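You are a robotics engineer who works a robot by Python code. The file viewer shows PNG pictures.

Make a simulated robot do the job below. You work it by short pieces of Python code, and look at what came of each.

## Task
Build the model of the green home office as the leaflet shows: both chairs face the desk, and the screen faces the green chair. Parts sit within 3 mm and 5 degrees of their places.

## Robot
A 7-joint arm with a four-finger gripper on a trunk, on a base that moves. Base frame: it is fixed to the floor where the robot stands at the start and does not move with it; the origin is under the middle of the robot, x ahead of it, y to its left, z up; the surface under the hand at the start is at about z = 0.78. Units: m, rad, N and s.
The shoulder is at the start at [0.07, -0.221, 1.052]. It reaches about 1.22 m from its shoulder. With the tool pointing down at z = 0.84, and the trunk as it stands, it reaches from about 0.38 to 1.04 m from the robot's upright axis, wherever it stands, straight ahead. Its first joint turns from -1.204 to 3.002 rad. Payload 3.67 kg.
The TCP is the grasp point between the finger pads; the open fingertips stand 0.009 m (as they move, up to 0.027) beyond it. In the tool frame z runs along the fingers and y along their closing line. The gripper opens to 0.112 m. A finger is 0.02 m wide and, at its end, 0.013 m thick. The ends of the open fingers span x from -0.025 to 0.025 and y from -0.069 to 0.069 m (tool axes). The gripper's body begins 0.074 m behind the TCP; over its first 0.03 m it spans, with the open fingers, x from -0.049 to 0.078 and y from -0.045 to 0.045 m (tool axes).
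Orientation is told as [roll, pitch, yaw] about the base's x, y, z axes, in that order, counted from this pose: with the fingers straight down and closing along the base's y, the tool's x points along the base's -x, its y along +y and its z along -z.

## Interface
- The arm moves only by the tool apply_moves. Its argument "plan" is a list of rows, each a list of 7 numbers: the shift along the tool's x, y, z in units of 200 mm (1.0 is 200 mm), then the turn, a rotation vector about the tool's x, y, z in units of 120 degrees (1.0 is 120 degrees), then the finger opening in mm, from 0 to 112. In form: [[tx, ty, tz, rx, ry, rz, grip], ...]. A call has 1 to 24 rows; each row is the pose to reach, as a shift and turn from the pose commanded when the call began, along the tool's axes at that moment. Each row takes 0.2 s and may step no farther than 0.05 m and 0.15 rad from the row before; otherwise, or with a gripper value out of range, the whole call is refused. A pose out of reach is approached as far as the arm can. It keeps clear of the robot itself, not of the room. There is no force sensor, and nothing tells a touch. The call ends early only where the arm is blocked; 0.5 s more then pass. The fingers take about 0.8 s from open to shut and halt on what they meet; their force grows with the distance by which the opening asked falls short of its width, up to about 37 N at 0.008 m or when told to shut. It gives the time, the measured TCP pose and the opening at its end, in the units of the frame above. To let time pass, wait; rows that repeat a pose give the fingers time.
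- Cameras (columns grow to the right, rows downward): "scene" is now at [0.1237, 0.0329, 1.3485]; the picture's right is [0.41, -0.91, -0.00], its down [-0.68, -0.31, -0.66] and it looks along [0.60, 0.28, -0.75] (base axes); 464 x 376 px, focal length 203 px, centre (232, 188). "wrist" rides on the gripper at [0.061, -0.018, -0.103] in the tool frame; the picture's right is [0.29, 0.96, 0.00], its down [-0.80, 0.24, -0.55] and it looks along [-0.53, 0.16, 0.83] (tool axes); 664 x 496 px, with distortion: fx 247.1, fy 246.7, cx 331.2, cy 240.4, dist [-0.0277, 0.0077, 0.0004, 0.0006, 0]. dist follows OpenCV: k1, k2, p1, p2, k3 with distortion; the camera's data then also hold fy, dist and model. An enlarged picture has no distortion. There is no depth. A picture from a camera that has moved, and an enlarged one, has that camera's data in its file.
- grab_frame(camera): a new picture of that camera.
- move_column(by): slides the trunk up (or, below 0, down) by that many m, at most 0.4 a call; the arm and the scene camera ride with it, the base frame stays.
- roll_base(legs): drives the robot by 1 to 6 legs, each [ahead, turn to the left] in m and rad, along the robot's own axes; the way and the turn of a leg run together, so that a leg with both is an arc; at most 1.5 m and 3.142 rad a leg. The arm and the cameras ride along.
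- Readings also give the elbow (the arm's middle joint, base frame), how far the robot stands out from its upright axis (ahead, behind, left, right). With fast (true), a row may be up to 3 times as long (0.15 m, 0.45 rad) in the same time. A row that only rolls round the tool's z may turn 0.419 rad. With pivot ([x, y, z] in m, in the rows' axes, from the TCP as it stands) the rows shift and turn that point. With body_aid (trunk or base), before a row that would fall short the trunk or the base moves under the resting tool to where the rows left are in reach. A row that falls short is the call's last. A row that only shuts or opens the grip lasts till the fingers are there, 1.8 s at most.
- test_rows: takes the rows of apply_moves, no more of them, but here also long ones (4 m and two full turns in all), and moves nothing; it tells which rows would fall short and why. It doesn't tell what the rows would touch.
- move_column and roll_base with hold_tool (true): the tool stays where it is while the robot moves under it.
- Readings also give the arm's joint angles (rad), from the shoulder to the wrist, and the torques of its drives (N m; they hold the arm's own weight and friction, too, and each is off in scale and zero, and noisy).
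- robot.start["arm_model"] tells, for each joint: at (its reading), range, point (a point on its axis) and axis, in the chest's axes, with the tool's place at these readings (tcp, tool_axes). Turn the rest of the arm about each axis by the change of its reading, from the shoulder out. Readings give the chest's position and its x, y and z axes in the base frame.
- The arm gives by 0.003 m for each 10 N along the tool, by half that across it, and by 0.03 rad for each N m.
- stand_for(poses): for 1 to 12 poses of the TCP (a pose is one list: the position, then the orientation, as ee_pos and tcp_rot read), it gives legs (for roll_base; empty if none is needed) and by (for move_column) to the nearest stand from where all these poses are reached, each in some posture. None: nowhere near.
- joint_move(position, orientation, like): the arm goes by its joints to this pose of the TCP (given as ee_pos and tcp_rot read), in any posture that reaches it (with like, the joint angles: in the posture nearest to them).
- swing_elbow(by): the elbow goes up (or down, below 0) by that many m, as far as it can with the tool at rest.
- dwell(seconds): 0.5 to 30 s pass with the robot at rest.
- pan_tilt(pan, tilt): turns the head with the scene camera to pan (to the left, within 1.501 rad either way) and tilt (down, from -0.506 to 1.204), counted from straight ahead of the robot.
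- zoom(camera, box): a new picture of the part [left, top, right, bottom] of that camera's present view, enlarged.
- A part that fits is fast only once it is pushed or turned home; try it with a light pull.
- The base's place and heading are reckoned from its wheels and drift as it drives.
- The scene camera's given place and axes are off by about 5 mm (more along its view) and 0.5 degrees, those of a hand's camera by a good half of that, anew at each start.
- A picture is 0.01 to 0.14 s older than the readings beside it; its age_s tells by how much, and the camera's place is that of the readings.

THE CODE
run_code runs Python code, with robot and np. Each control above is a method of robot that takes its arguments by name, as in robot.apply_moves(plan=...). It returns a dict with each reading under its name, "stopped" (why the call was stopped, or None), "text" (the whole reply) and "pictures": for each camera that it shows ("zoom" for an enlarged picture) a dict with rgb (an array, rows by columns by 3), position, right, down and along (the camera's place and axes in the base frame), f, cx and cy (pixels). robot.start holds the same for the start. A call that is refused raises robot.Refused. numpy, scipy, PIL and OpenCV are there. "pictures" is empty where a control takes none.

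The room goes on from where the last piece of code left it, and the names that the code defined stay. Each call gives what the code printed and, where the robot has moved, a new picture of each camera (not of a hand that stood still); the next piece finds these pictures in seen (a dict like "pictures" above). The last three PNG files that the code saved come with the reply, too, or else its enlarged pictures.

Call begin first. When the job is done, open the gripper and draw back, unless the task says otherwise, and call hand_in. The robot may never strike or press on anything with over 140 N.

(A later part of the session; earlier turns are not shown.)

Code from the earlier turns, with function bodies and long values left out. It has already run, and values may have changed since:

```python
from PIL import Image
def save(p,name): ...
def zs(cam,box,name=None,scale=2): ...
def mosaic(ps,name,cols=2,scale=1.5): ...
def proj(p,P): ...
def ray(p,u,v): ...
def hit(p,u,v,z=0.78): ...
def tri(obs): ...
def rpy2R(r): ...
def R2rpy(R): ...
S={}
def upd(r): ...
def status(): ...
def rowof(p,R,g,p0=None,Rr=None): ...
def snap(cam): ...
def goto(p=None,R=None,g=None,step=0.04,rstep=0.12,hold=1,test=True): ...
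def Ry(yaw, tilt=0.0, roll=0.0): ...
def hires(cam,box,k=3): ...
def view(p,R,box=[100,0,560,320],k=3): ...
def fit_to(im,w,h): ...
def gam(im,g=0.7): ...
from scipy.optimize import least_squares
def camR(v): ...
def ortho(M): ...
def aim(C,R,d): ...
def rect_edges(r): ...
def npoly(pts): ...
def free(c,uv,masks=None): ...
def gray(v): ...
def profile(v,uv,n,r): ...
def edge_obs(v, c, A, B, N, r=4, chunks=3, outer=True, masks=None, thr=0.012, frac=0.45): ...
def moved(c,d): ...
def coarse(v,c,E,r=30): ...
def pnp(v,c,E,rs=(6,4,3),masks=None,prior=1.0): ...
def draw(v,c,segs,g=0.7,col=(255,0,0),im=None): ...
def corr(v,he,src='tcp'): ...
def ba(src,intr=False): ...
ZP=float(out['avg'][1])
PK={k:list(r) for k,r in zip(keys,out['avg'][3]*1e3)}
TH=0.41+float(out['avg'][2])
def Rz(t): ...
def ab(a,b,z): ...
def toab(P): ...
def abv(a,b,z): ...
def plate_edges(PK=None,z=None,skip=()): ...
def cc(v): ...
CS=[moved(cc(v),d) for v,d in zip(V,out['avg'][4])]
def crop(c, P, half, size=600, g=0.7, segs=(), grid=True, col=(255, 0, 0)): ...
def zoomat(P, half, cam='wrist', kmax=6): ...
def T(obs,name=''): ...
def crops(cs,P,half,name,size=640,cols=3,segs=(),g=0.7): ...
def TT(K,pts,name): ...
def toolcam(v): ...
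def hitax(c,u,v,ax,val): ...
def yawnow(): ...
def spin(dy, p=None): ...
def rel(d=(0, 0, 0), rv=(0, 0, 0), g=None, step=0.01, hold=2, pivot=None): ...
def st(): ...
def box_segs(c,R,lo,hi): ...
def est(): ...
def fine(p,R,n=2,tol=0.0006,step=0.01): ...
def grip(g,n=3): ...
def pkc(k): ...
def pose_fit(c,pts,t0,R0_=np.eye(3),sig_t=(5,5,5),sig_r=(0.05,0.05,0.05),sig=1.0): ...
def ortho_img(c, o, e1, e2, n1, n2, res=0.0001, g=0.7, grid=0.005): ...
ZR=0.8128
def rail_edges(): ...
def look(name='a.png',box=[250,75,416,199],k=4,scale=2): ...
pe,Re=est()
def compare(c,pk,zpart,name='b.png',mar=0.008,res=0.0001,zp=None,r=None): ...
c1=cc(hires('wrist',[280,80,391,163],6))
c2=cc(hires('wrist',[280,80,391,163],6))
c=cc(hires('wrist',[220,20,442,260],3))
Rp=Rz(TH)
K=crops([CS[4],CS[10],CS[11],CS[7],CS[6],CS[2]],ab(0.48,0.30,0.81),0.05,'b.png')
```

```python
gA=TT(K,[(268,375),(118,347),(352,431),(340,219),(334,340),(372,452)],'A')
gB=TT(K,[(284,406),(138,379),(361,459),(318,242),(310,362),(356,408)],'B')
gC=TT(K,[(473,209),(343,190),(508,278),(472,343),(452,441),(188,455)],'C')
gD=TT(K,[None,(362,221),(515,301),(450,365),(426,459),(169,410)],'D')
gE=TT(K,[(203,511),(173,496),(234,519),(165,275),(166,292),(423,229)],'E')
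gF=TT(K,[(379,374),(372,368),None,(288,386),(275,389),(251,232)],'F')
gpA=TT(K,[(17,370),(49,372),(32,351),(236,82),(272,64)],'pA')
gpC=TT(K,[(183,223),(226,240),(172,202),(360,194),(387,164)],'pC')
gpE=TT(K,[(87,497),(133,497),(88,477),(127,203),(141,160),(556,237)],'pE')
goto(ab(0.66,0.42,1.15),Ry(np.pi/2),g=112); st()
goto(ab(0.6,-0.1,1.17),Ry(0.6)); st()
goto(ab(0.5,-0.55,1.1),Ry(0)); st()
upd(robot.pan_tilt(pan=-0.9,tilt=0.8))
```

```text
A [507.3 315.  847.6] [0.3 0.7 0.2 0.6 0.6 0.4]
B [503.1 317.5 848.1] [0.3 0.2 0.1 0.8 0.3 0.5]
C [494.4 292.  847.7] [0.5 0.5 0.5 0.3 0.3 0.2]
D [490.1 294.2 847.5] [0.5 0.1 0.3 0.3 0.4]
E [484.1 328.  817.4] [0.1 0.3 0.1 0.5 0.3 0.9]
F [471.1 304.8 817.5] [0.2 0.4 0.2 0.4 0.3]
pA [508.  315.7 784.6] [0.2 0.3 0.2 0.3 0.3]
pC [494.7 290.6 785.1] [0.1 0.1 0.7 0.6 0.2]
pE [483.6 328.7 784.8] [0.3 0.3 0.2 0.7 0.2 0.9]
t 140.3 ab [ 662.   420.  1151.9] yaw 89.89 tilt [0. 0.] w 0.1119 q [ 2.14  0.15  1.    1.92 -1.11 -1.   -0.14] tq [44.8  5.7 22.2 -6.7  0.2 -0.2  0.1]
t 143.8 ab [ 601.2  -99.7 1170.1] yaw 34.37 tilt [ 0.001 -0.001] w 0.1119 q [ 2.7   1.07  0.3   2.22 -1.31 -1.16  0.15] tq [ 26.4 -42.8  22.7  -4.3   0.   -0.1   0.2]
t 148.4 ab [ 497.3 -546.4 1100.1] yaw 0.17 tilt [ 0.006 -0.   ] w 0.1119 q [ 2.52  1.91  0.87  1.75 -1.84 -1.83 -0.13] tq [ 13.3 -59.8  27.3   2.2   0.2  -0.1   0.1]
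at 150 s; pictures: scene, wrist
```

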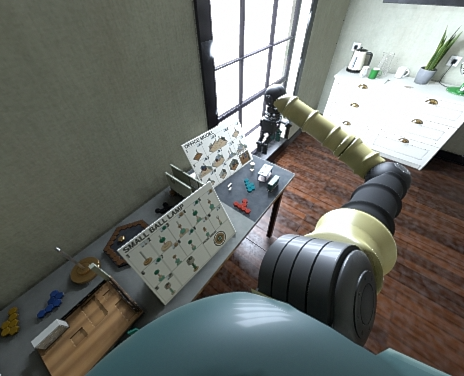

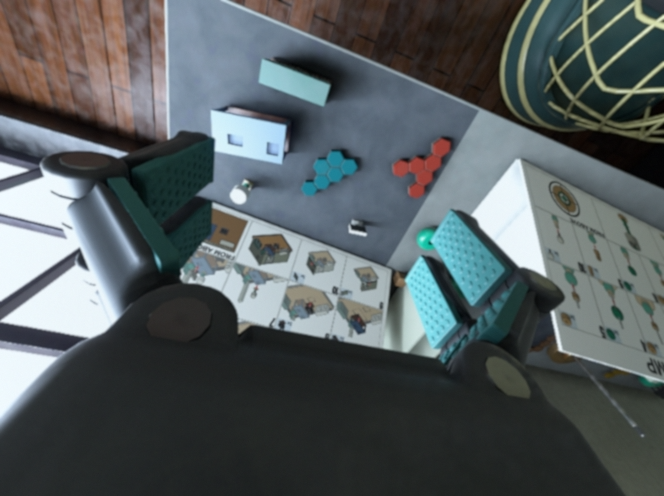

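```python
def elb(): return (toab(np.array(S['r']['elbow']))).round(3)
print(elb()); upd(robot.swing_elbow(by=0.35)); print(elb()); st()
goto(ab(0.60,-0.6,1.02),Ry(0,-0.35),hold=3); st(); print(elb())
LF=cc(hires('wrist',[180,100,460,330],4)); Image.fromarray(LF['rgb'][::-1,::-1]).save('a.png')
```

```text
[ 0.043 -0.416  1.229]
[ 0.098 -0.394  1.574]
t 157.2 ab [ 498.6 -545.  1100.6] yaw 0.28 tilt [0.002 0.002] w 0.1119 q [ 0.18  2.04  2.41  1.73 -1.16 -1.03 -0.2 ] tq [16.5 63.9 23.2 -6.   0.2 -0.2  0.2]
t 159.7 ab [ 599.1 -604.4 1020.9] yaw -0.06 tilt [-0.003 -0.355] w 0.1119 q [ 0.57  1.75  2.19  1.57 -1.36 -0.84 -0.22] tq [17.9 58.6 27.8 -3.2  0.4  0.4  0.1]
[ 0.091 -0.438  1.43 ]
at 160 s; pictures: scene, wrist, a.png
```

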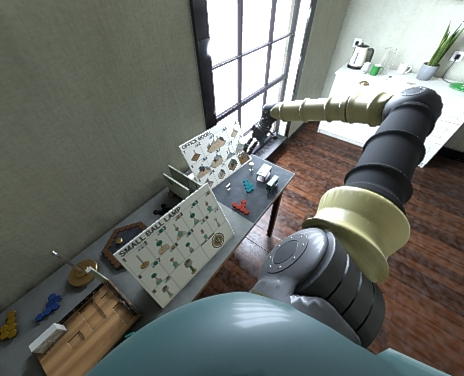

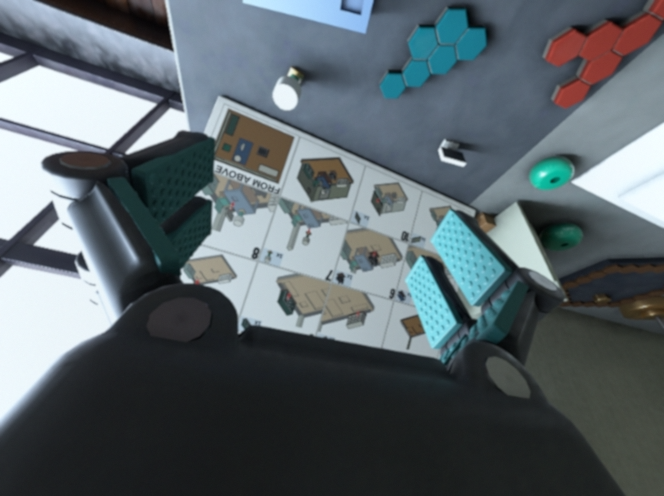

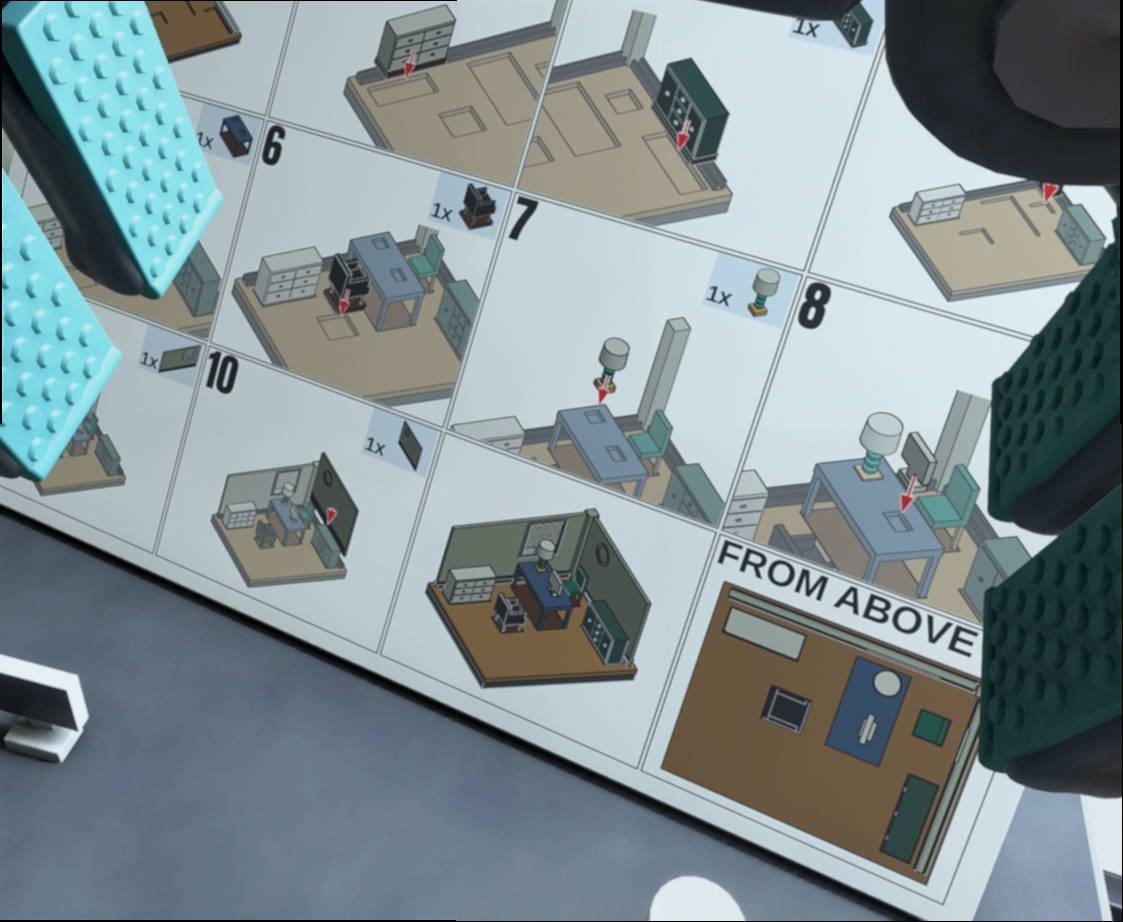

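```python
a1=hires('wrist',[200,105,311,188],6); a2=hires('wrist',[280,140,391,223],6); a3=hires('wrist',[205,165,316,248],6)
mosaic([a['rgb'][::-1,::-1] for a in (a1,a2,a3)],'a.png',3,1)
RV=[]
for (a,b,z,yaw,tilt) in [(0.57,-0.63,1.0,0,0),(0.56,-0.62,0.99,1.57,0),(0.55,-0.63,0.99,3.14,0),(0.56,-0.62,0.99,1.57,0),(0.53,-0.63,0.98,0,0),(0.56,-0.62,0.99,-1.57,0)]:
    try:
        goto(ab(a,b,z),Ry(yaw,tilt),hold=2); upd(robot.dwell(seconds=0.5)); st(); print(elb())
        if len(RV)!=3 or yaw!=1.57: RV.append(cc(hires('wrist',[190,0,490,300],4)))
    except RuntimeError as e: print(e)
mosaic([fit_to(v['rgb'],640,640) for v in RV],'b.png',3,1)
```

```text
Traceback (most recent call last):
  File "code36", line 3, in <module>
    mosaic([a['rgb'][::-1,::-1] for a in (a1,a2,a3)],'a.png',3,1)
    ~~~~~~^^^^^^^^^^^^^^^^^^^^^^^^^^^^^^^^^^^^^^^^^^^^^^^^^^^^^^^
  File "code2", line 13, in mosaic
    M[(i//cols)*h:(i//cols+1)*h,(i%cols)*w:(i%cols+1)*w]=im
    ~^^^^^^^^^^^^^^^^^^^^^^^^^^^^^^^^^^^^^^^^^^^^^^^^^^^
ValueError: could not broadcast input array from shape (498,665,3) into shape (497,665,3)
at 160 s; pictures: 381_zoom.png, 382_zoom.png, 383_zoom.png
```

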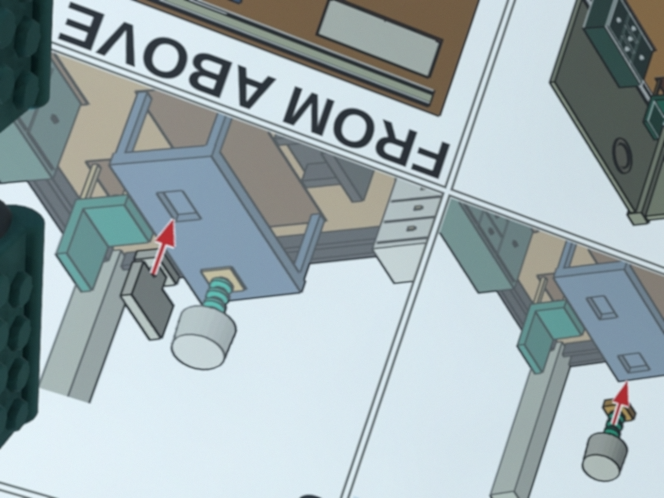

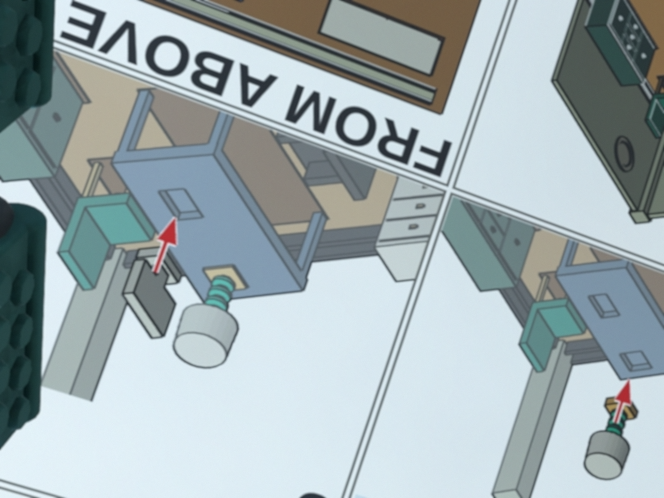

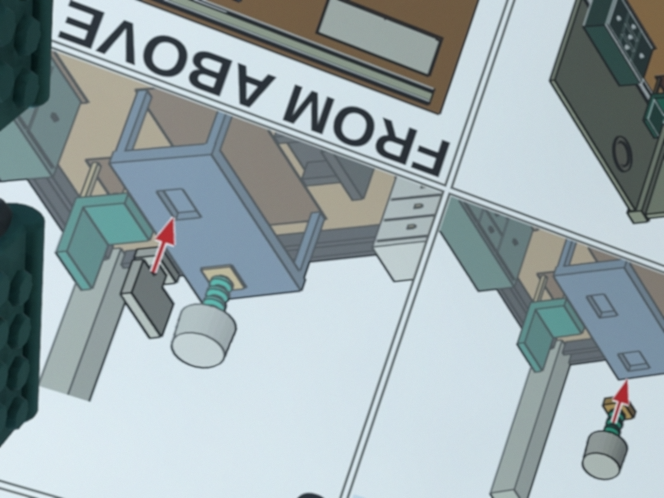

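```python
def mosaic(ps,name,cols=2,scale=1.5):
    ims=[p['rgb'] if isinstance(p,dict) else p for p in ps]
    h=max(i.shape[0] for i in ims); w=max(i.shape[1] for i in ims); rows=(len(ims)+cols-1)//cols
    M=np.zeros((rows*h,cols*w,3),np.uint8)
    for i,im in enumerate(ims): M[(i//cols)*h:(i//cols)*h+im.shape[0],(i%cols)*w:(i%cols)*w+im.shape[1]]=im
    Image.fromarray(M).resize((int(cols*w*scale),int(rows*h*scale)),Image.LANCZOS).save(name)
_hires=hires
def hires(cam,box,k=3):
    W,H=(664,496) if cam=='wrist' else (464,376); b=list(box)
    if b[2]-b[0]<W/k*1.03: b[2]=b[0]+W/k-1e-4
    if b[3]-b[1]<H/k*1.03: b[3]=b[1]+H/k-1e-4
    return _hires(cam,b,k)
mosaic([a['rgb'][::-1,::-1] for a in (a1,a2)],'a.png',2,1.5)
RV=[]
for (a,b,z,yaw,keep) in [(0.57,-0.63,1.0,0,1),(0.56,-0.62,0.99,1.57,1),(0.55,-0.63,0.99,2.6,1),(0.56,-0.62,0.99,1.0,0),(0.48,-0.63,0.98,0,1),(0.56,-0.62,0.99,-1.57,1)]:
    try:
        goto(ab(a,b,z),Ry(yaw),hold=2); upd(robot.dwell(seconds=0.5)); st(); print(elb())
        if keep: RV.append(cc(hires('wrist',[190,0,490,300],4)))
    except RuntimeError as e: print(e)
mosaic([fit_to(v['rgb'],640,640) for v in RV],'b.png',3,1)
```

```text
t 161.7 ab [ 570.7 -628.9  997.1] yaw -0.29 tilt [-0.003  0.009] w 0.1119 q [ 0.63  1.61  2.25  1.42 -1.54 -1.31 -0.21] tq [20.2 57.4 27.6 -1.8 -0.  -0.   0.2]
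[ 0.131 -0.438  1.371]
t 166.1 ab [ 558.4 -621.1  989.6] yaw 89.89 tilt [ 0.004 -0.001] w 0.1119 q [ 0.73  1.64  2.11  1.46 -1.52 -1.26 -1.77] tq [19.1 53.  27.9 -2.1  0.1 -0.1  0.1]
[ 0.118 -0.439  1.378]
t 168.9 ab [ 549.1 -631.1  991.2] yaw 149.02 tilt [-0.007  0.002] w 0.1119 q [ 0.8   1.65  2.03  1.46 -1.53 -1.27 -2.82] tq [18.9 49.5 27.6 -2.4  0.1 -0.1  0.2]
[ 0.115 -0.441  1.382]
t 173.3 ab [ 562.1 -619.4  989. ] yaw 57.63 tilt [ 0.002 -0.007] w 0.1119 q [ 0.92  1.63  1.94  1.46 -1.54 -1.28 -1.2 ] tq [19.1 41.4 28.  -1.6  0.2 -0.2  0. ]
[ 0.116 -0.44   1.372]
t 176.2 ab [ 479.5 -630.6  981.8] yaw -0.29 tilt [0.    0.004] w 0.1119 q [ 0.89  1.77  1.84  1.56 -1.48 -1.17 -0.23] tq [14.  43.4 26.9 -2.7  0.  -0.2  0.1]
[ 0.061 -0.433  1.417]
t 179.9 ab [ 559.7 -617.7  987.1] yaw -89.73 tilt [ 0.006 -0.   ] w 0.1119 q [ 1.02  1.63  1.83  1.46 -1.55 -1.29  1.38] tq [18.8 35.4 27.9 -1.5  0.2 -0.1  0.1]
[ 0.114 -0.44   1.37 ]
at 180 s; pictures: scene, wrist, a.png, b.png
```

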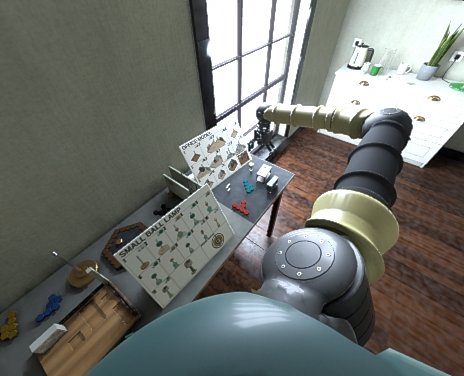

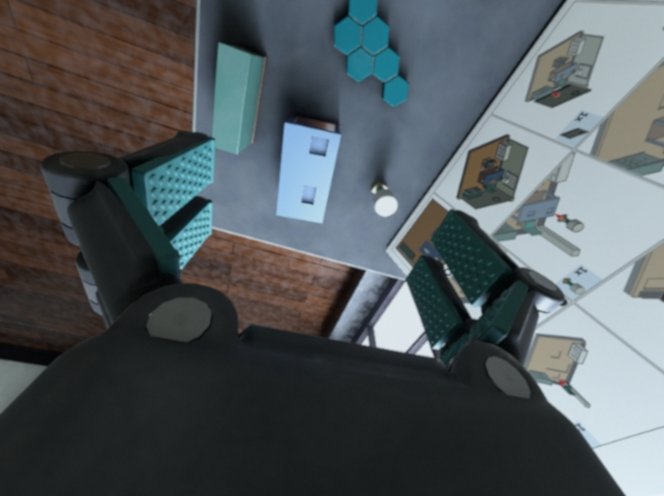

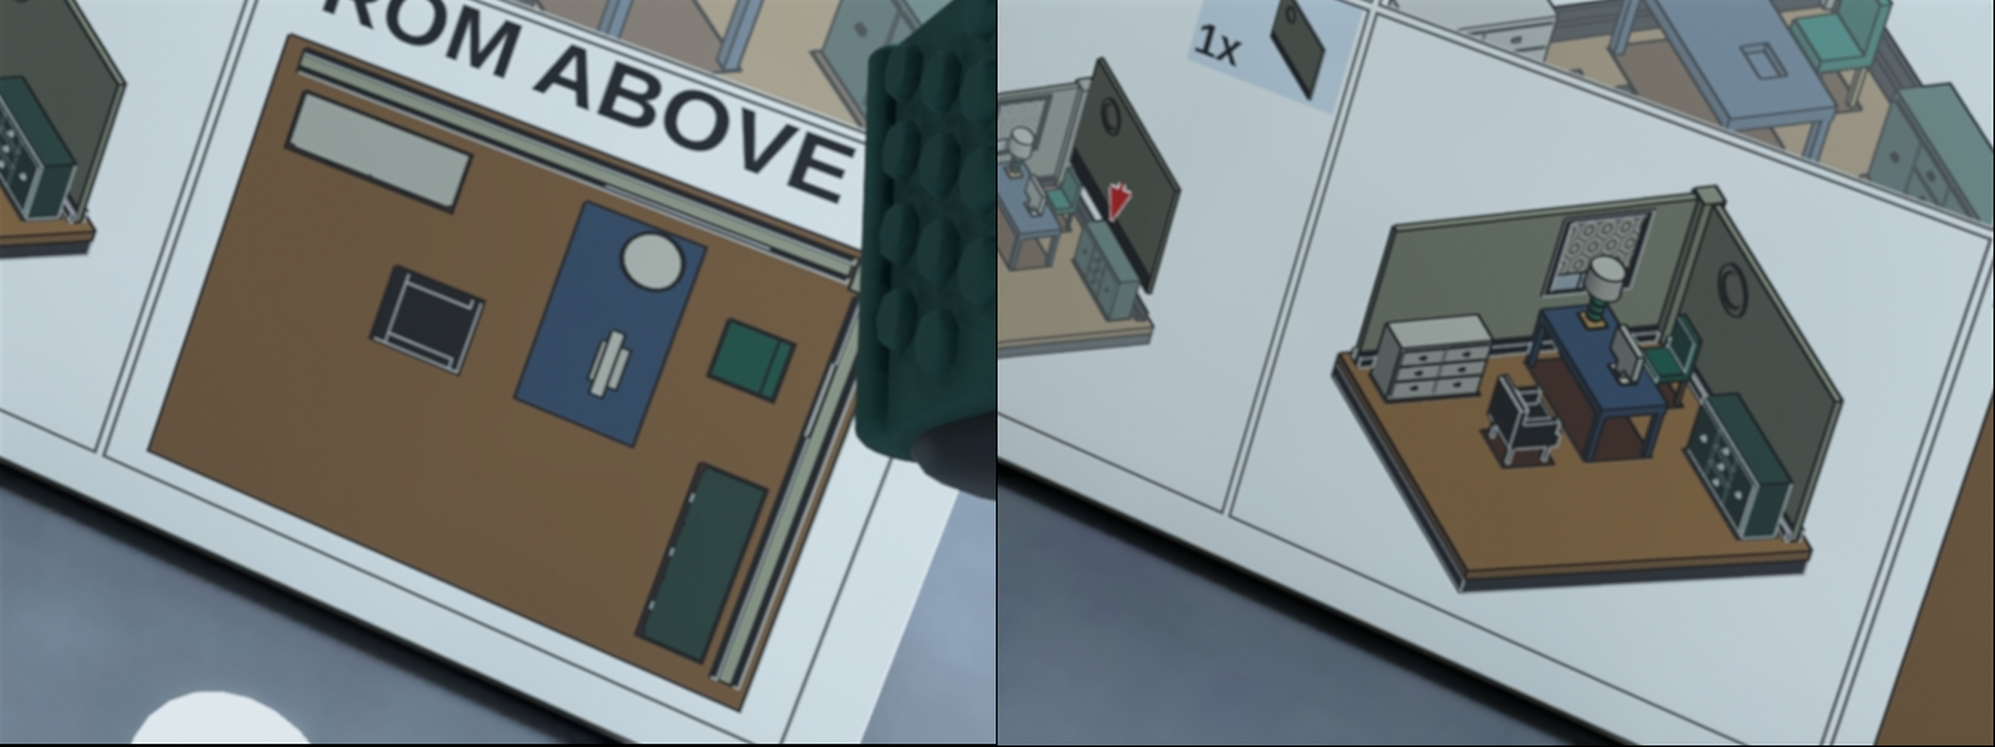

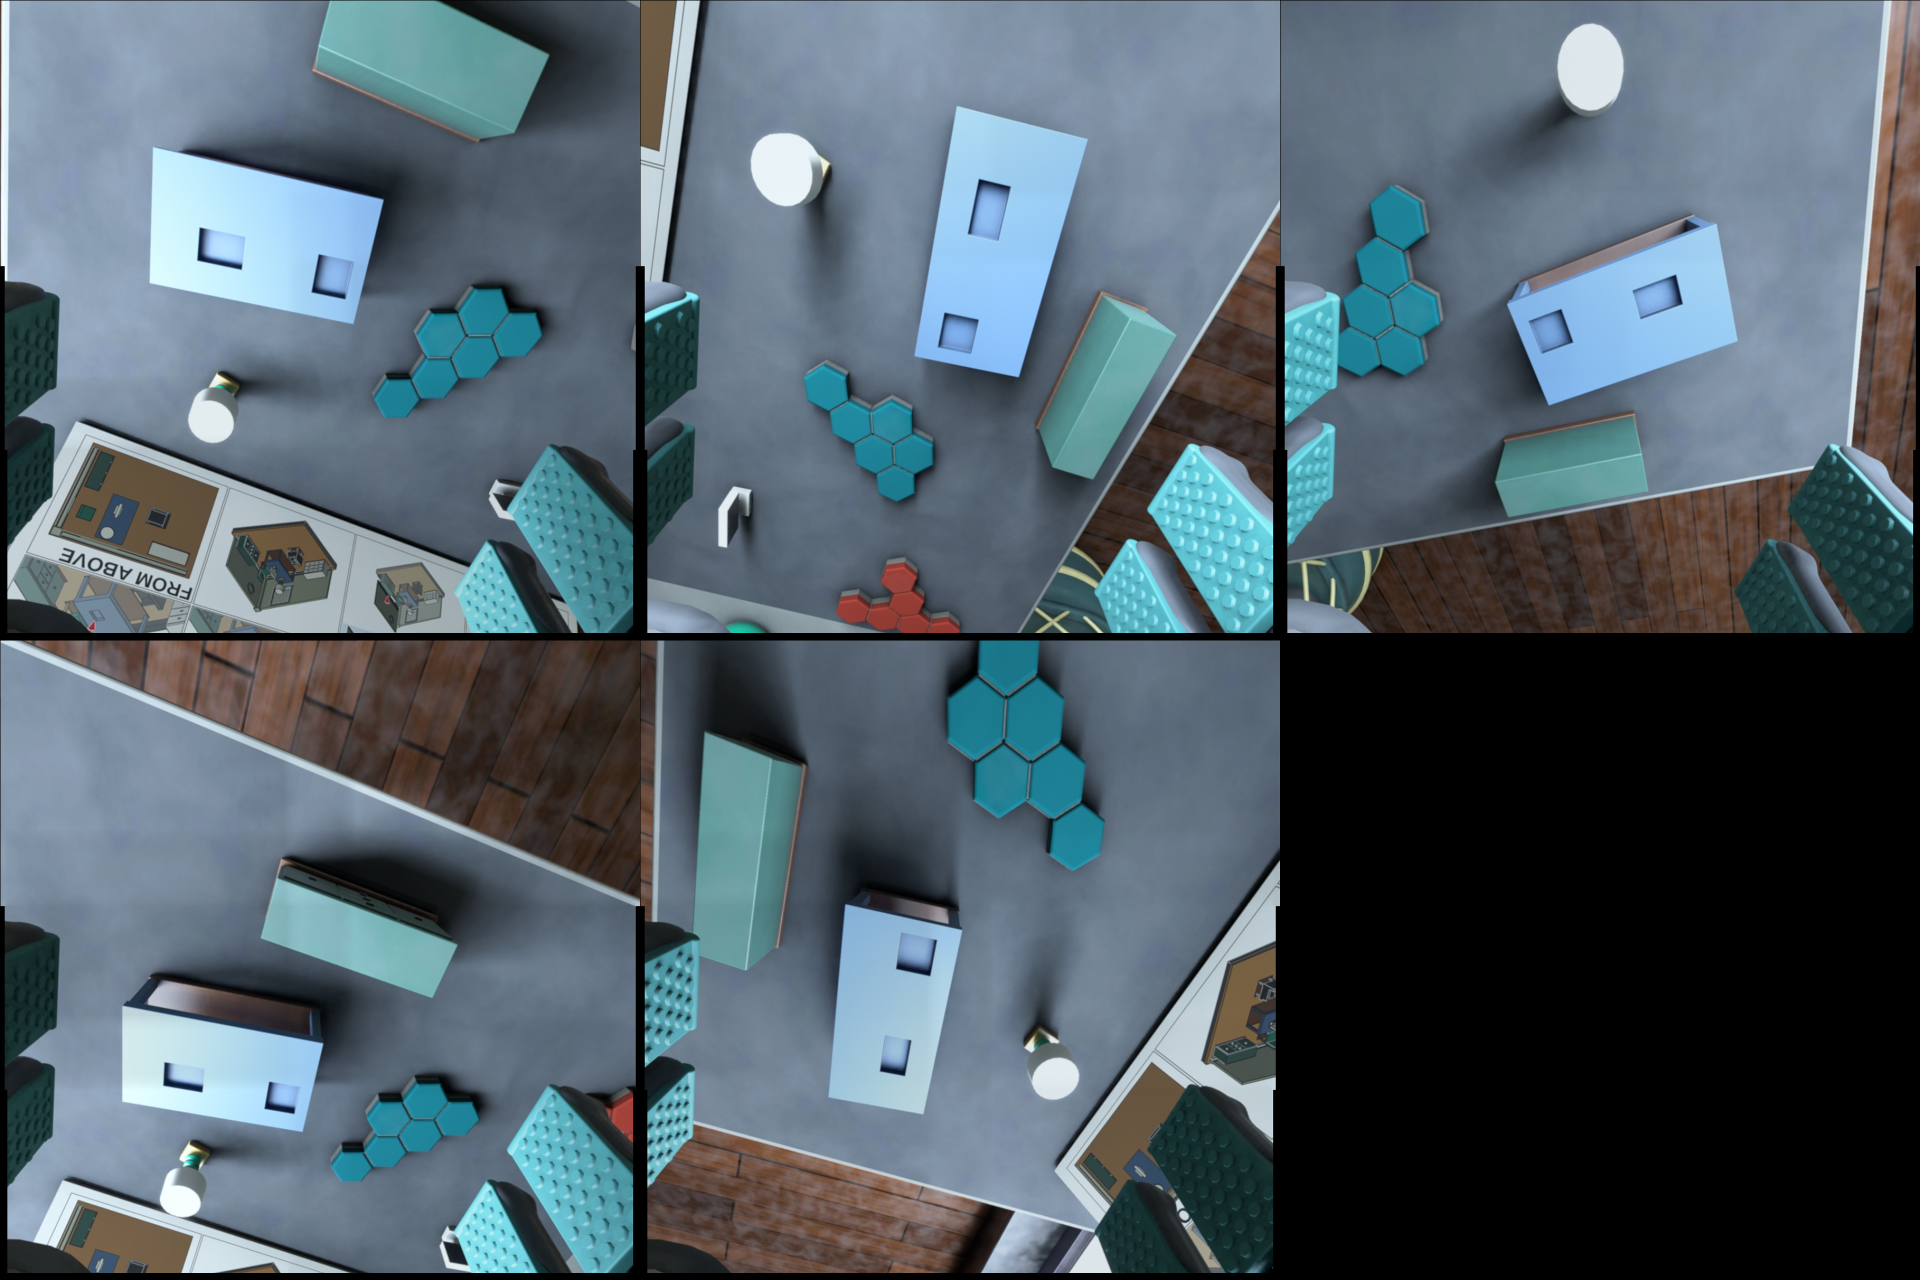

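```python
def scaled(v,w=640,h=640):
    s=min(w/v['rgb'].shape[1],h/v['rgb'].shape[0]); o=dict(v); o.update(f=v['f']*s,cx=v['cx']*s,cy=v['cy']*s); return o
RS=[scaled(v) for v in RV]
cb=dict(br=TT(RS,[(318,47),(492,311),(361,454),(261,297),(106,329)],'cab br'),bl=TT(RS,[(514,132),(412,466),(215,481),(432,357),(132,118)],'bl'),fl=TT(RS,[(549,54),(452,478),(227,516),(457,304),(65,92)],'fl'),fr=TT(RS,[None,(535,334),(368,490),(277,238)],'fr'))
dk=dict(nr=TT(RS,[(153,148),(447,139),(457,341),(123,366),(189,457)],'desk nr'),nl=TT(RS,[(383,200),(379,377),(269,405),(323,402),(205,265)],'nl'),fl=TT(RS,[(353,324),(275,356),(228,304),(302,491),(321,289)],'fl'),fr=TT(RS,[(149,282),(317,106),(437,225),(122,461),(283,474)],'fr'))
def fit_rect(cs,c0,yaw,L,W,r=(5,3),outer=False,fixz=False,masks=None):
    # horizontal rectangle, centre c0 (base), yaw (base), L along yaw, W across
    x=np.r_[c0,yaw,L,W]
    def geo(x):
        R=Rz(x[3]); out=[]
        for p,q,n in rect_edges([-x[4]/2,x[4]/2,-x[5]/2,x[5]/2]): out.append((x[:3]+R@[*p,0],x[:3]+R@[*q,0],R@[*n,0]))
        return out
    for rr in r:
        O=[(c,j,t,u,n) for c in cs for j,(A,B,N) in enumerate(geo(x)) for t,u,n in edge_obs(c,c,A,B,N,rr,outer=outer,masks=masks)]
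        x0=x.copy()
        def f(x):
            G=geo(x); return np.r_[[(proj(c,G[j][0]+t*(G[j][1]-G[j][0]))[0]-u)@n for c,j,t,u,n in O],(x-x0)/np.array([.01,.01,1e-6 if fixz else .01,.1,.01,.01])]
        s=least_squares(f,x,loss='soft_l1',x_scale=0.001); x=s.x
    print('centre',(toab(x[:3])*1e3).round(1),'yaw',np.degrees(x[3]-TH).round(2),'L,W',(x[4:]*1e3).round(1),'n',len(O),'med',np.median(np.abs(s.fun[:-6])).round(2))
    return x
def ang(d): return np.arctan2(d[1],d[0])
CAB=fit_rect(RV,sum(cb.values())/4,ang(cb['bl']+cb['fl']-cb['br']-cb['fr']),np.linalg.norm(cb['bl']-cb['br']),np.linalg.norm(cb['bl']-cb['fl']))
DSK=fit_rect(RV,sum(dk.values())/4,ang(dk['nl']+dk['fl']-dk['nr']-dk['fr']),np.linalg.norm(dk['nl']-dk['nr']),np.linalg.norm(dk['nl']-dk['fl']))
K=crops(RV,CAB[:3]-[0,0,0.025],0.06,'a.png')
```

```text
cab br [ 471.  -649.6  836.3] [0.4 2.3 1.5 0.6 0.5]
bl [ 473.6 -563.3  837.3] [0.8 0.4 0.4 0.2 0.4]
fl [ 448.1 -562.6  837.2] [0.9 0.6 0.8 0.2 0.4]
fr [ 446.2 -648.5  837.4] [0.6 0.5 0.1]
desk nr [ 521.5 -705.8  837.5] [0.5 0.3 0.6 0.2 0.9]
nl [ 511.1 -606.5  837.2] [0.3 0.3 0.3 0.3 0.7]
fl [ 564.8 -601.1  837. ] [0.4 0.2 0.4 0.4 0.5]
fr [ 574.6 -700.7  837.7] [0.8 0.4 0.7 0.2 1.1]
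centre [ 459.8 -606.   838.6] yaw 88.83 L,W [86.  25.7] n 54 med 0.8
centre [ 543.  -653.4  837.8] yaw 95.73 L,W [100.3  54.4] n 60 med 0.55
at 180 s; pictures: a.png
```

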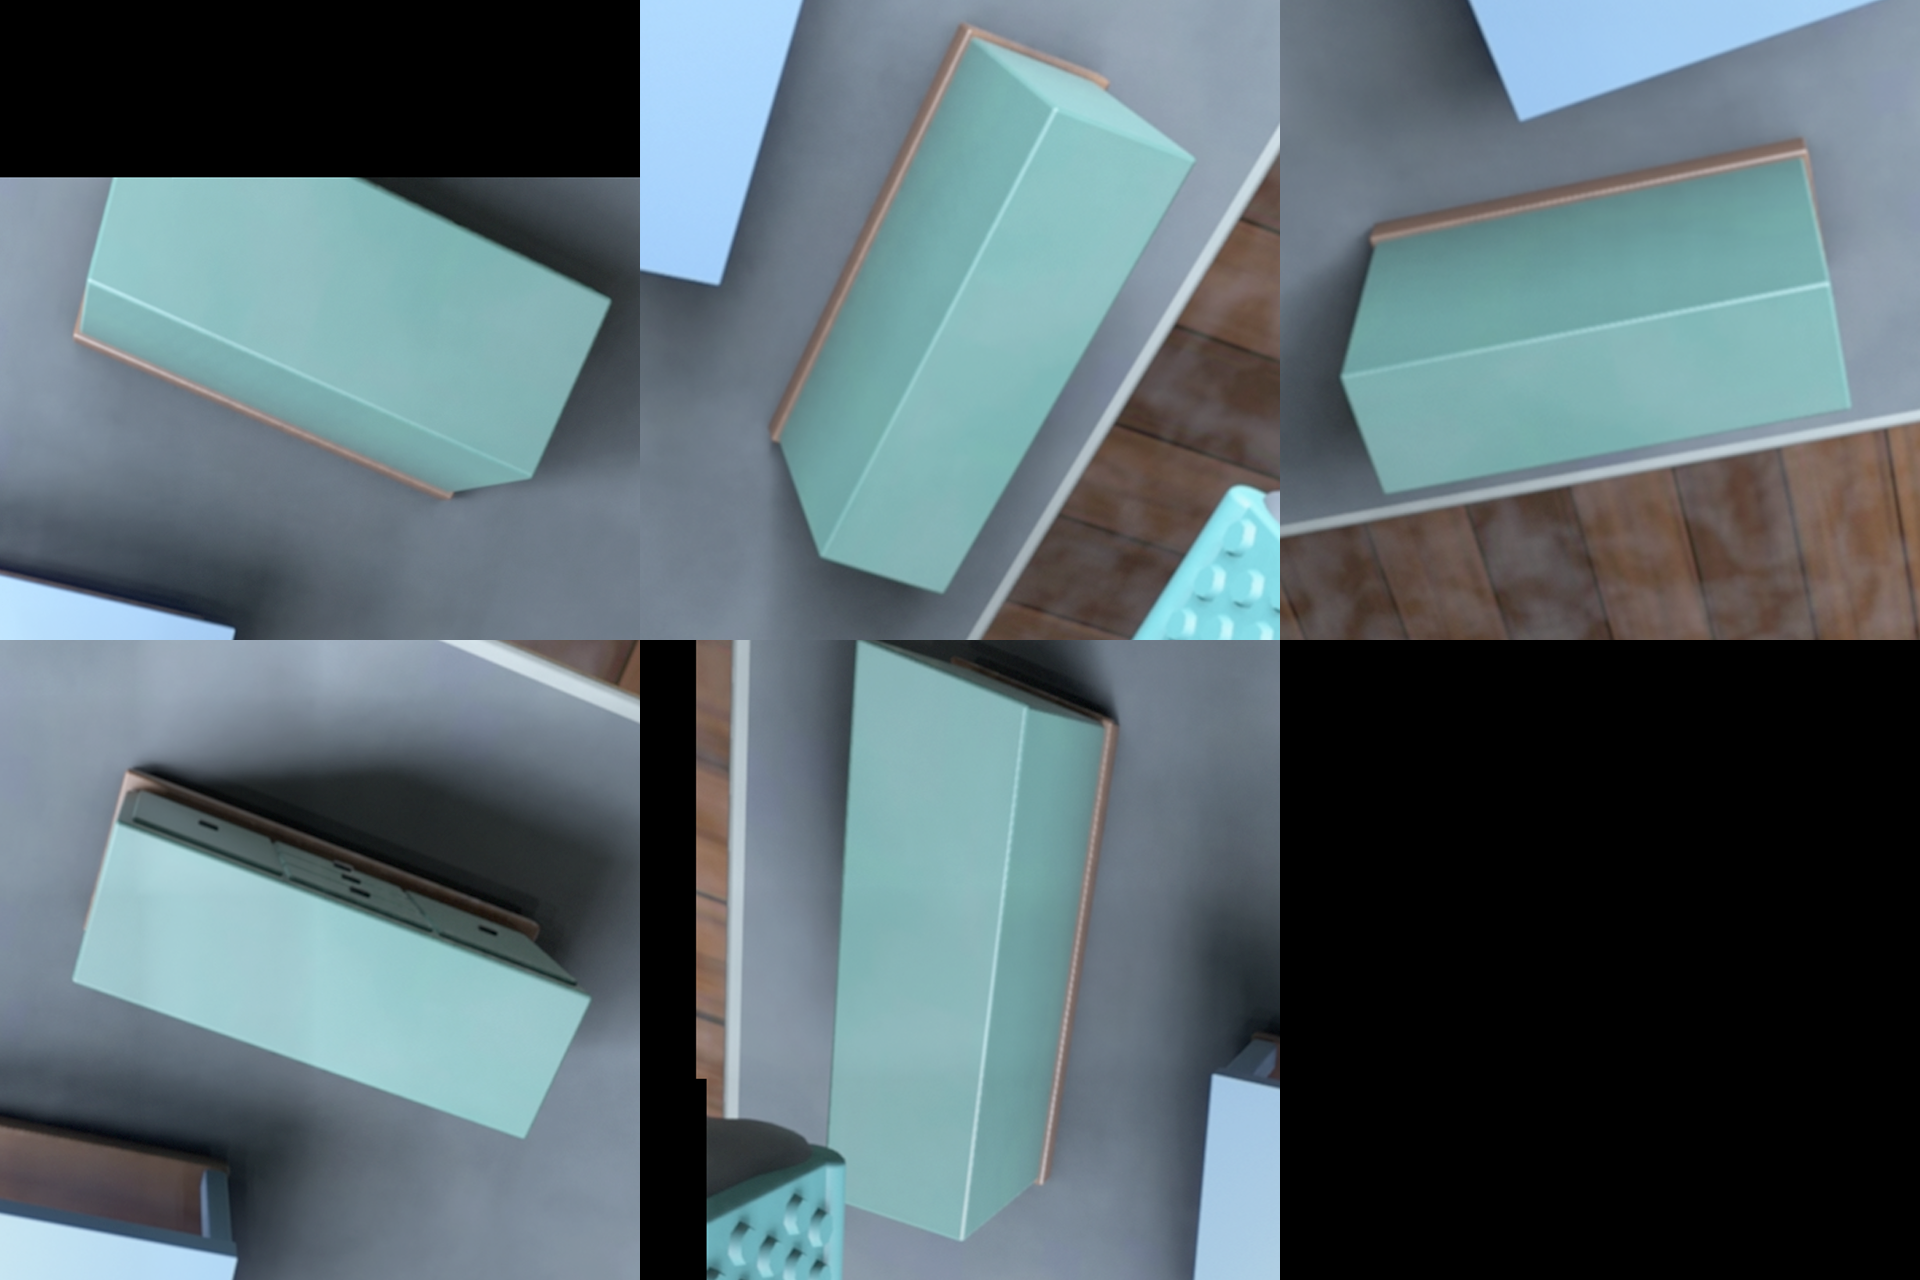

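```python
cC=CAB[:3].copy(); cC[2]=0.8376; psi=CAB[3]-TH; Rc_=Rz(CAB[3])
goto(g=50); spin(psi-yawnow(),cC+[0,0,0.13]); goto(cC+[0,0,0.045],Ry(psi),hold=3); st(); print(elb())
c=cc(hires('wrist',[220,60,442,226],3)); Image.fromarray(draw(c,c,box_segs(cC,Rc_,(-.043,-.013,-.0516),(.043,.013,0)))).resize((1000,746)).save('a.png')
```

```text
t 190.8 ab [ 460.3 -605.1  881.6] yaw 88.86 tilt [0.001 0.   ] w 0.0501 q [ 1.12  1.72  1.46  1.56 -1.53 -1.   -1.75] tq [13.1 29.9 24.3 -2.1  0.2 -0.   0.1]
[ 0.071 -0.439  1.385]
at 191 s; pictures: scene, wrist, a.png
```

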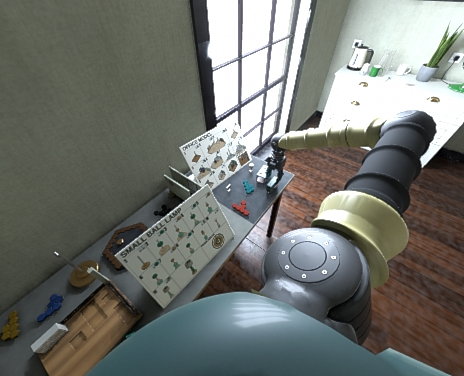

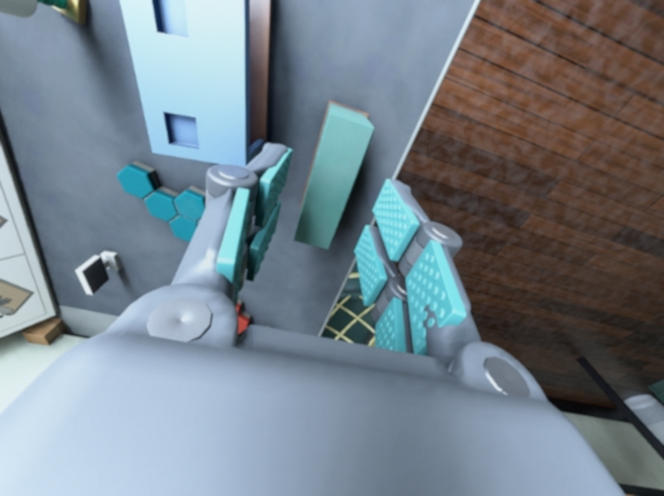

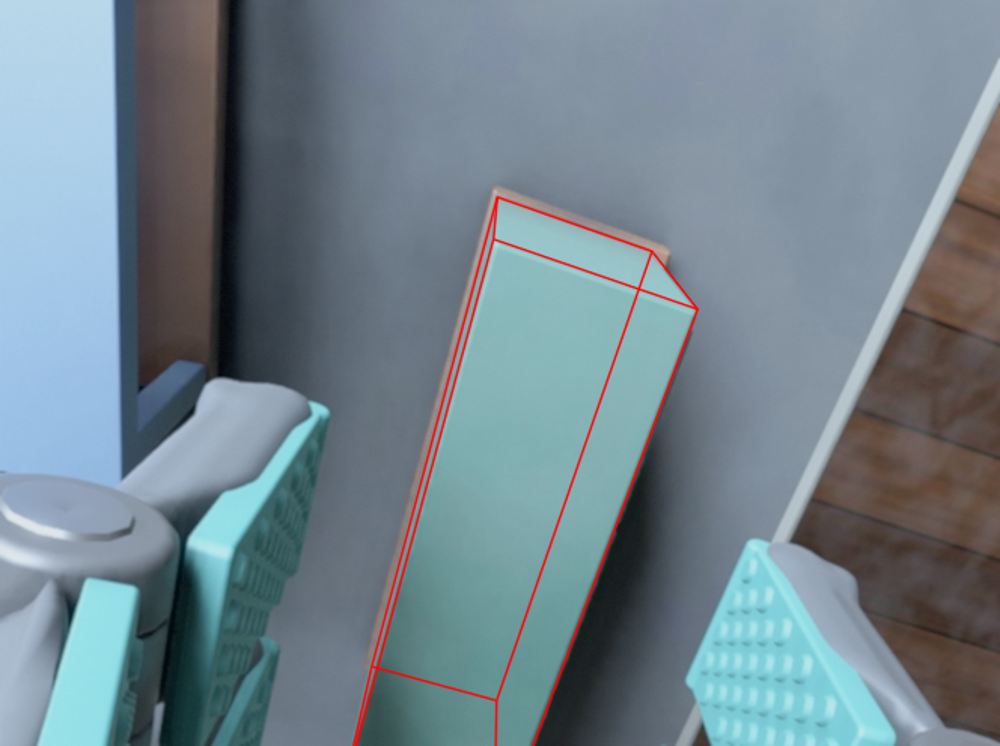

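```python
fine(cC+[0,0,0.004],Ry(psi)); grip(30); grip(15); st()
pe,Re=est(); hold_dz=pe[2]-0.7796; print(hold_dz)
rel((0,0,0.03),hold=0); goto(S['p']+[0,0,0.12]); goto(ab(0.5,-0.55,1.17)); st(); print(elb())
goto(ab(0.58,-0.2,1.19),Ry(0.8)); st(); print(elb())
goto(ab(0.60,0.1,1.19),Ry(0.3)); st(); print(elb())
goto(ab(0.60,0.33,1.17),Ry(0.0)); st(); print(elb())
upd(robot.pan_tilt(pan=0.0,tilt=0.9))
```

```text
fine err mm [-0.8  0.2  0.3] rot [-0.0004 -0.006  -0.0014]
t 195.8 ab [ 458.8 -606.8  841.7] yaw 88.57 tilt [ 0.007 -0.001] w 0.0261 q [ 1.1   1.67  1.4   1.51 -1.51 -0.92 -1.76] tq [14.8 29.8 23.3 -2.5 -0.2 -0.1 -0. ]
0.06217390700307346
t 201.5 ab [ 501.7 -548.  1171.7] yaw 88.63 tilt [0.002 0.001] w 0.0261 q [ 1.38  1.8   1.8   1.76 -1.56 -1.61 -1.61] tq [12.6 10.6 29.6 -1.2 -0.  -0.   0.1]
[ 0.03 -0.43  1.4 ]
t 204.9 ab [ 578.9 -190.  1197.8] yaw 46.12 tilt [0.002 0.001] w 0.0261 q [ 1.5   1.52  1.74  2.18 -1.52 -1.66 -0.18] tq [22.3  0.6 26.2 -1.2  0.1 -0.2  0.4]
[ 0.171 -0.438  1.381]
t 208.2 ab [ 603.4   89.5 1183.1] yaw 17.01 tilt [-0.005  0.001] w 0.0261 q [ 1.63  1.02  1.65  2.29 -1.46 -1.65  0.95] tq [36.8 -4.4 25.3 -1.8  0.  -0.2  0.2]
[ 0.415 -0.351  1.364]
t 210.4 ab [ 598.   330.9 1171.2] yaw -0.23 tilt [-0.001  0.001] w 0.0261 q [ 1.63  0.5   1.62  2.16 -1.48 -1.6   1.64] tq [44.6 -2.3 26.3 -2.4  0.3 -0.2  0.1]
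[ 0.593 -0.15   1.376]
at 212 s; pictures: scene, wrist
```

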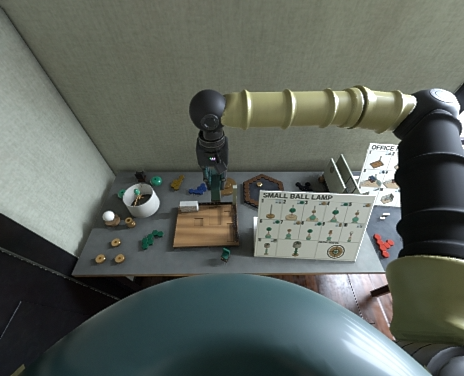

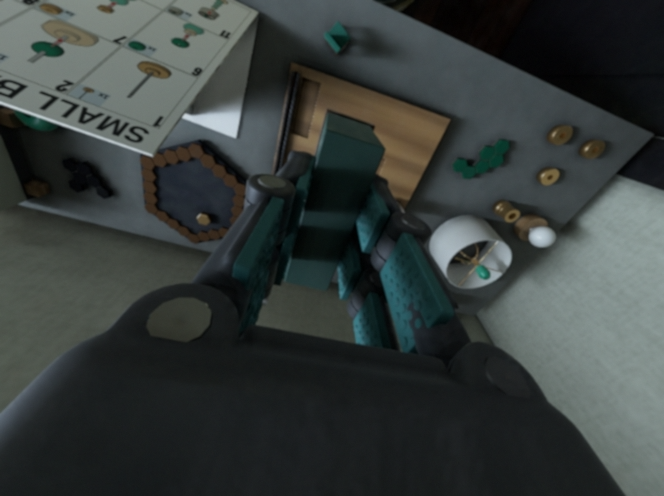

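```python
LTL=T([(seen['wrist'],153,155),(seen['scene'],260,192)],'leaflet top left')
LTR=LTL+Rz(TH)@[-0.013,-0.43,0]; print(toab(hit(seen['scene'],375,197,LTL[2])))
def segdist(A,B,C,D):
    t=np.linspace(0,1,40)[:,None]; P=A+t*(B-A); Q=C+t*(D-C); return np.linalg.norm(P[:,None]-Q[None],axis=-1).min()
def clear():
    w=S['p']-S['R'][:,2]*0.222; e=np.array(S['r']['elbow'])
    return 'elbow',elb(),'forearm-leaflet',segdist(w,e,LTL,LTR).round(3),'hand-leaflet',segdist(w,S['p'],LTL,LTR).round(3)
upd(robot.swing_elbow(by=0.28)); st(); print(clear())
goto(ab(0.598,0.30,1.0),Ry(0)); st(); print(clear())
```

```text
leaflet top left [ 629.8  184.7 1059.4] [2.8 2.8]
[ 0.59140202 -0.21349762  1.05937518]
t 214.5 ab [ 598.2  329.4 1171.8] yaw -0.12 tilt [-0.001  0.003] w 0.0261 q [ 2.25  0.34  0.98  2.16 -1.14 -1.    1.47] tq [40.7 -0.5 21.9 -6.2  0.1 -0.2  0.1]
('elbow', array([ 0.522, -0.074,  1.645]), 'forearm-leaflet', np.float64(0.366), 'hand-leaflet', np.float64(0.186))
t 216.3 ab [599.1 298.1 995.8] yaw -0.23 tilt [ 0.    -0.006] w 0.0261 q [ 2.06  0.25  0.76  2.17 -1.48 -0.77  1.65] tq [43.3  0.6 19.2 -3.1  0.2 -0.2  0.1]
('elbow', array([ 0.585, -0.041,  1.562]), 'forearm-leaflet', np.float64(0.197), 'hand-leaflet', np.float64(0.118))
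at 216 s; pictures: scene, wrist
```

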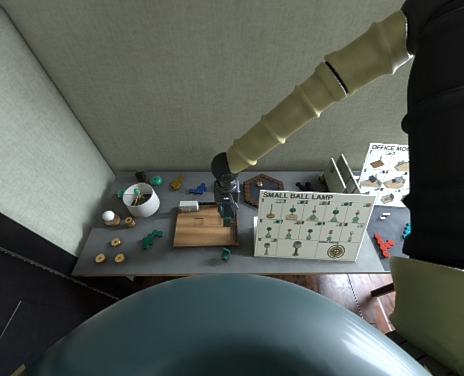

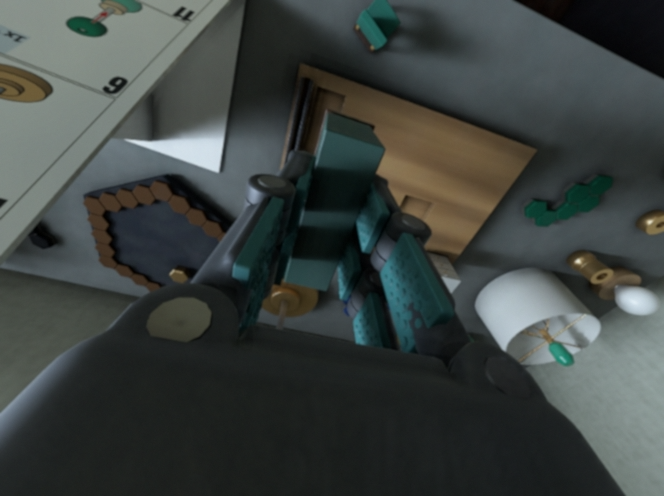

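```python
tgt=ab(*pkc('ca'),ZP+hold_dz+0.014)
goto(tgt,Ry(0),step=0.025,hold=2); fine(tgt-[0,0,0.008],Ry(0),step=0.004); st(); print(clear())
c=look(box=[280,75,391,158],k=6); pe,Re=est(); print(toab(pe))
compare(c,'ca',pe[2]-hold_dz+0.0064,r=[551,580,272,302],res=0.00006)
c2=cc(hires('wrist',[260,90,420,300],4)); Image.fromarray(ortho_img(toolcam(c2),np.array([0,0,hold_dz-0.058]),[1,0,0],[0,1,0],(-0.05,0.05),(-0.02,0.02),res=0.00007,g=0.5)).save('c.png')
```

```text
fine err mm [0.4 0.1 0.3] rot [ 0.0041  0.0063 -0.004 ]
t 220.5 ab [596.2 287.2 872.5] yaw -0.35 tilt [-0.005  0.006] w 0.0261 q [ 1.88  0.19  0.65  2.08 -1.71 -0.67  1.77] tq [45.1 -0.9 18.6 -0.6 -0.  -0.1  0.3]
('elbow', array([ 0.622, -0.01 ,  1.469]), 'forearm-leaflet', np.float64(0.106), 'hand-leaflet', np.float64(0.107))
[0.59600224 0.28686153 0.87257137]
at 220 s; pictures: scene, wrist, a.png, b.png, c.png
```

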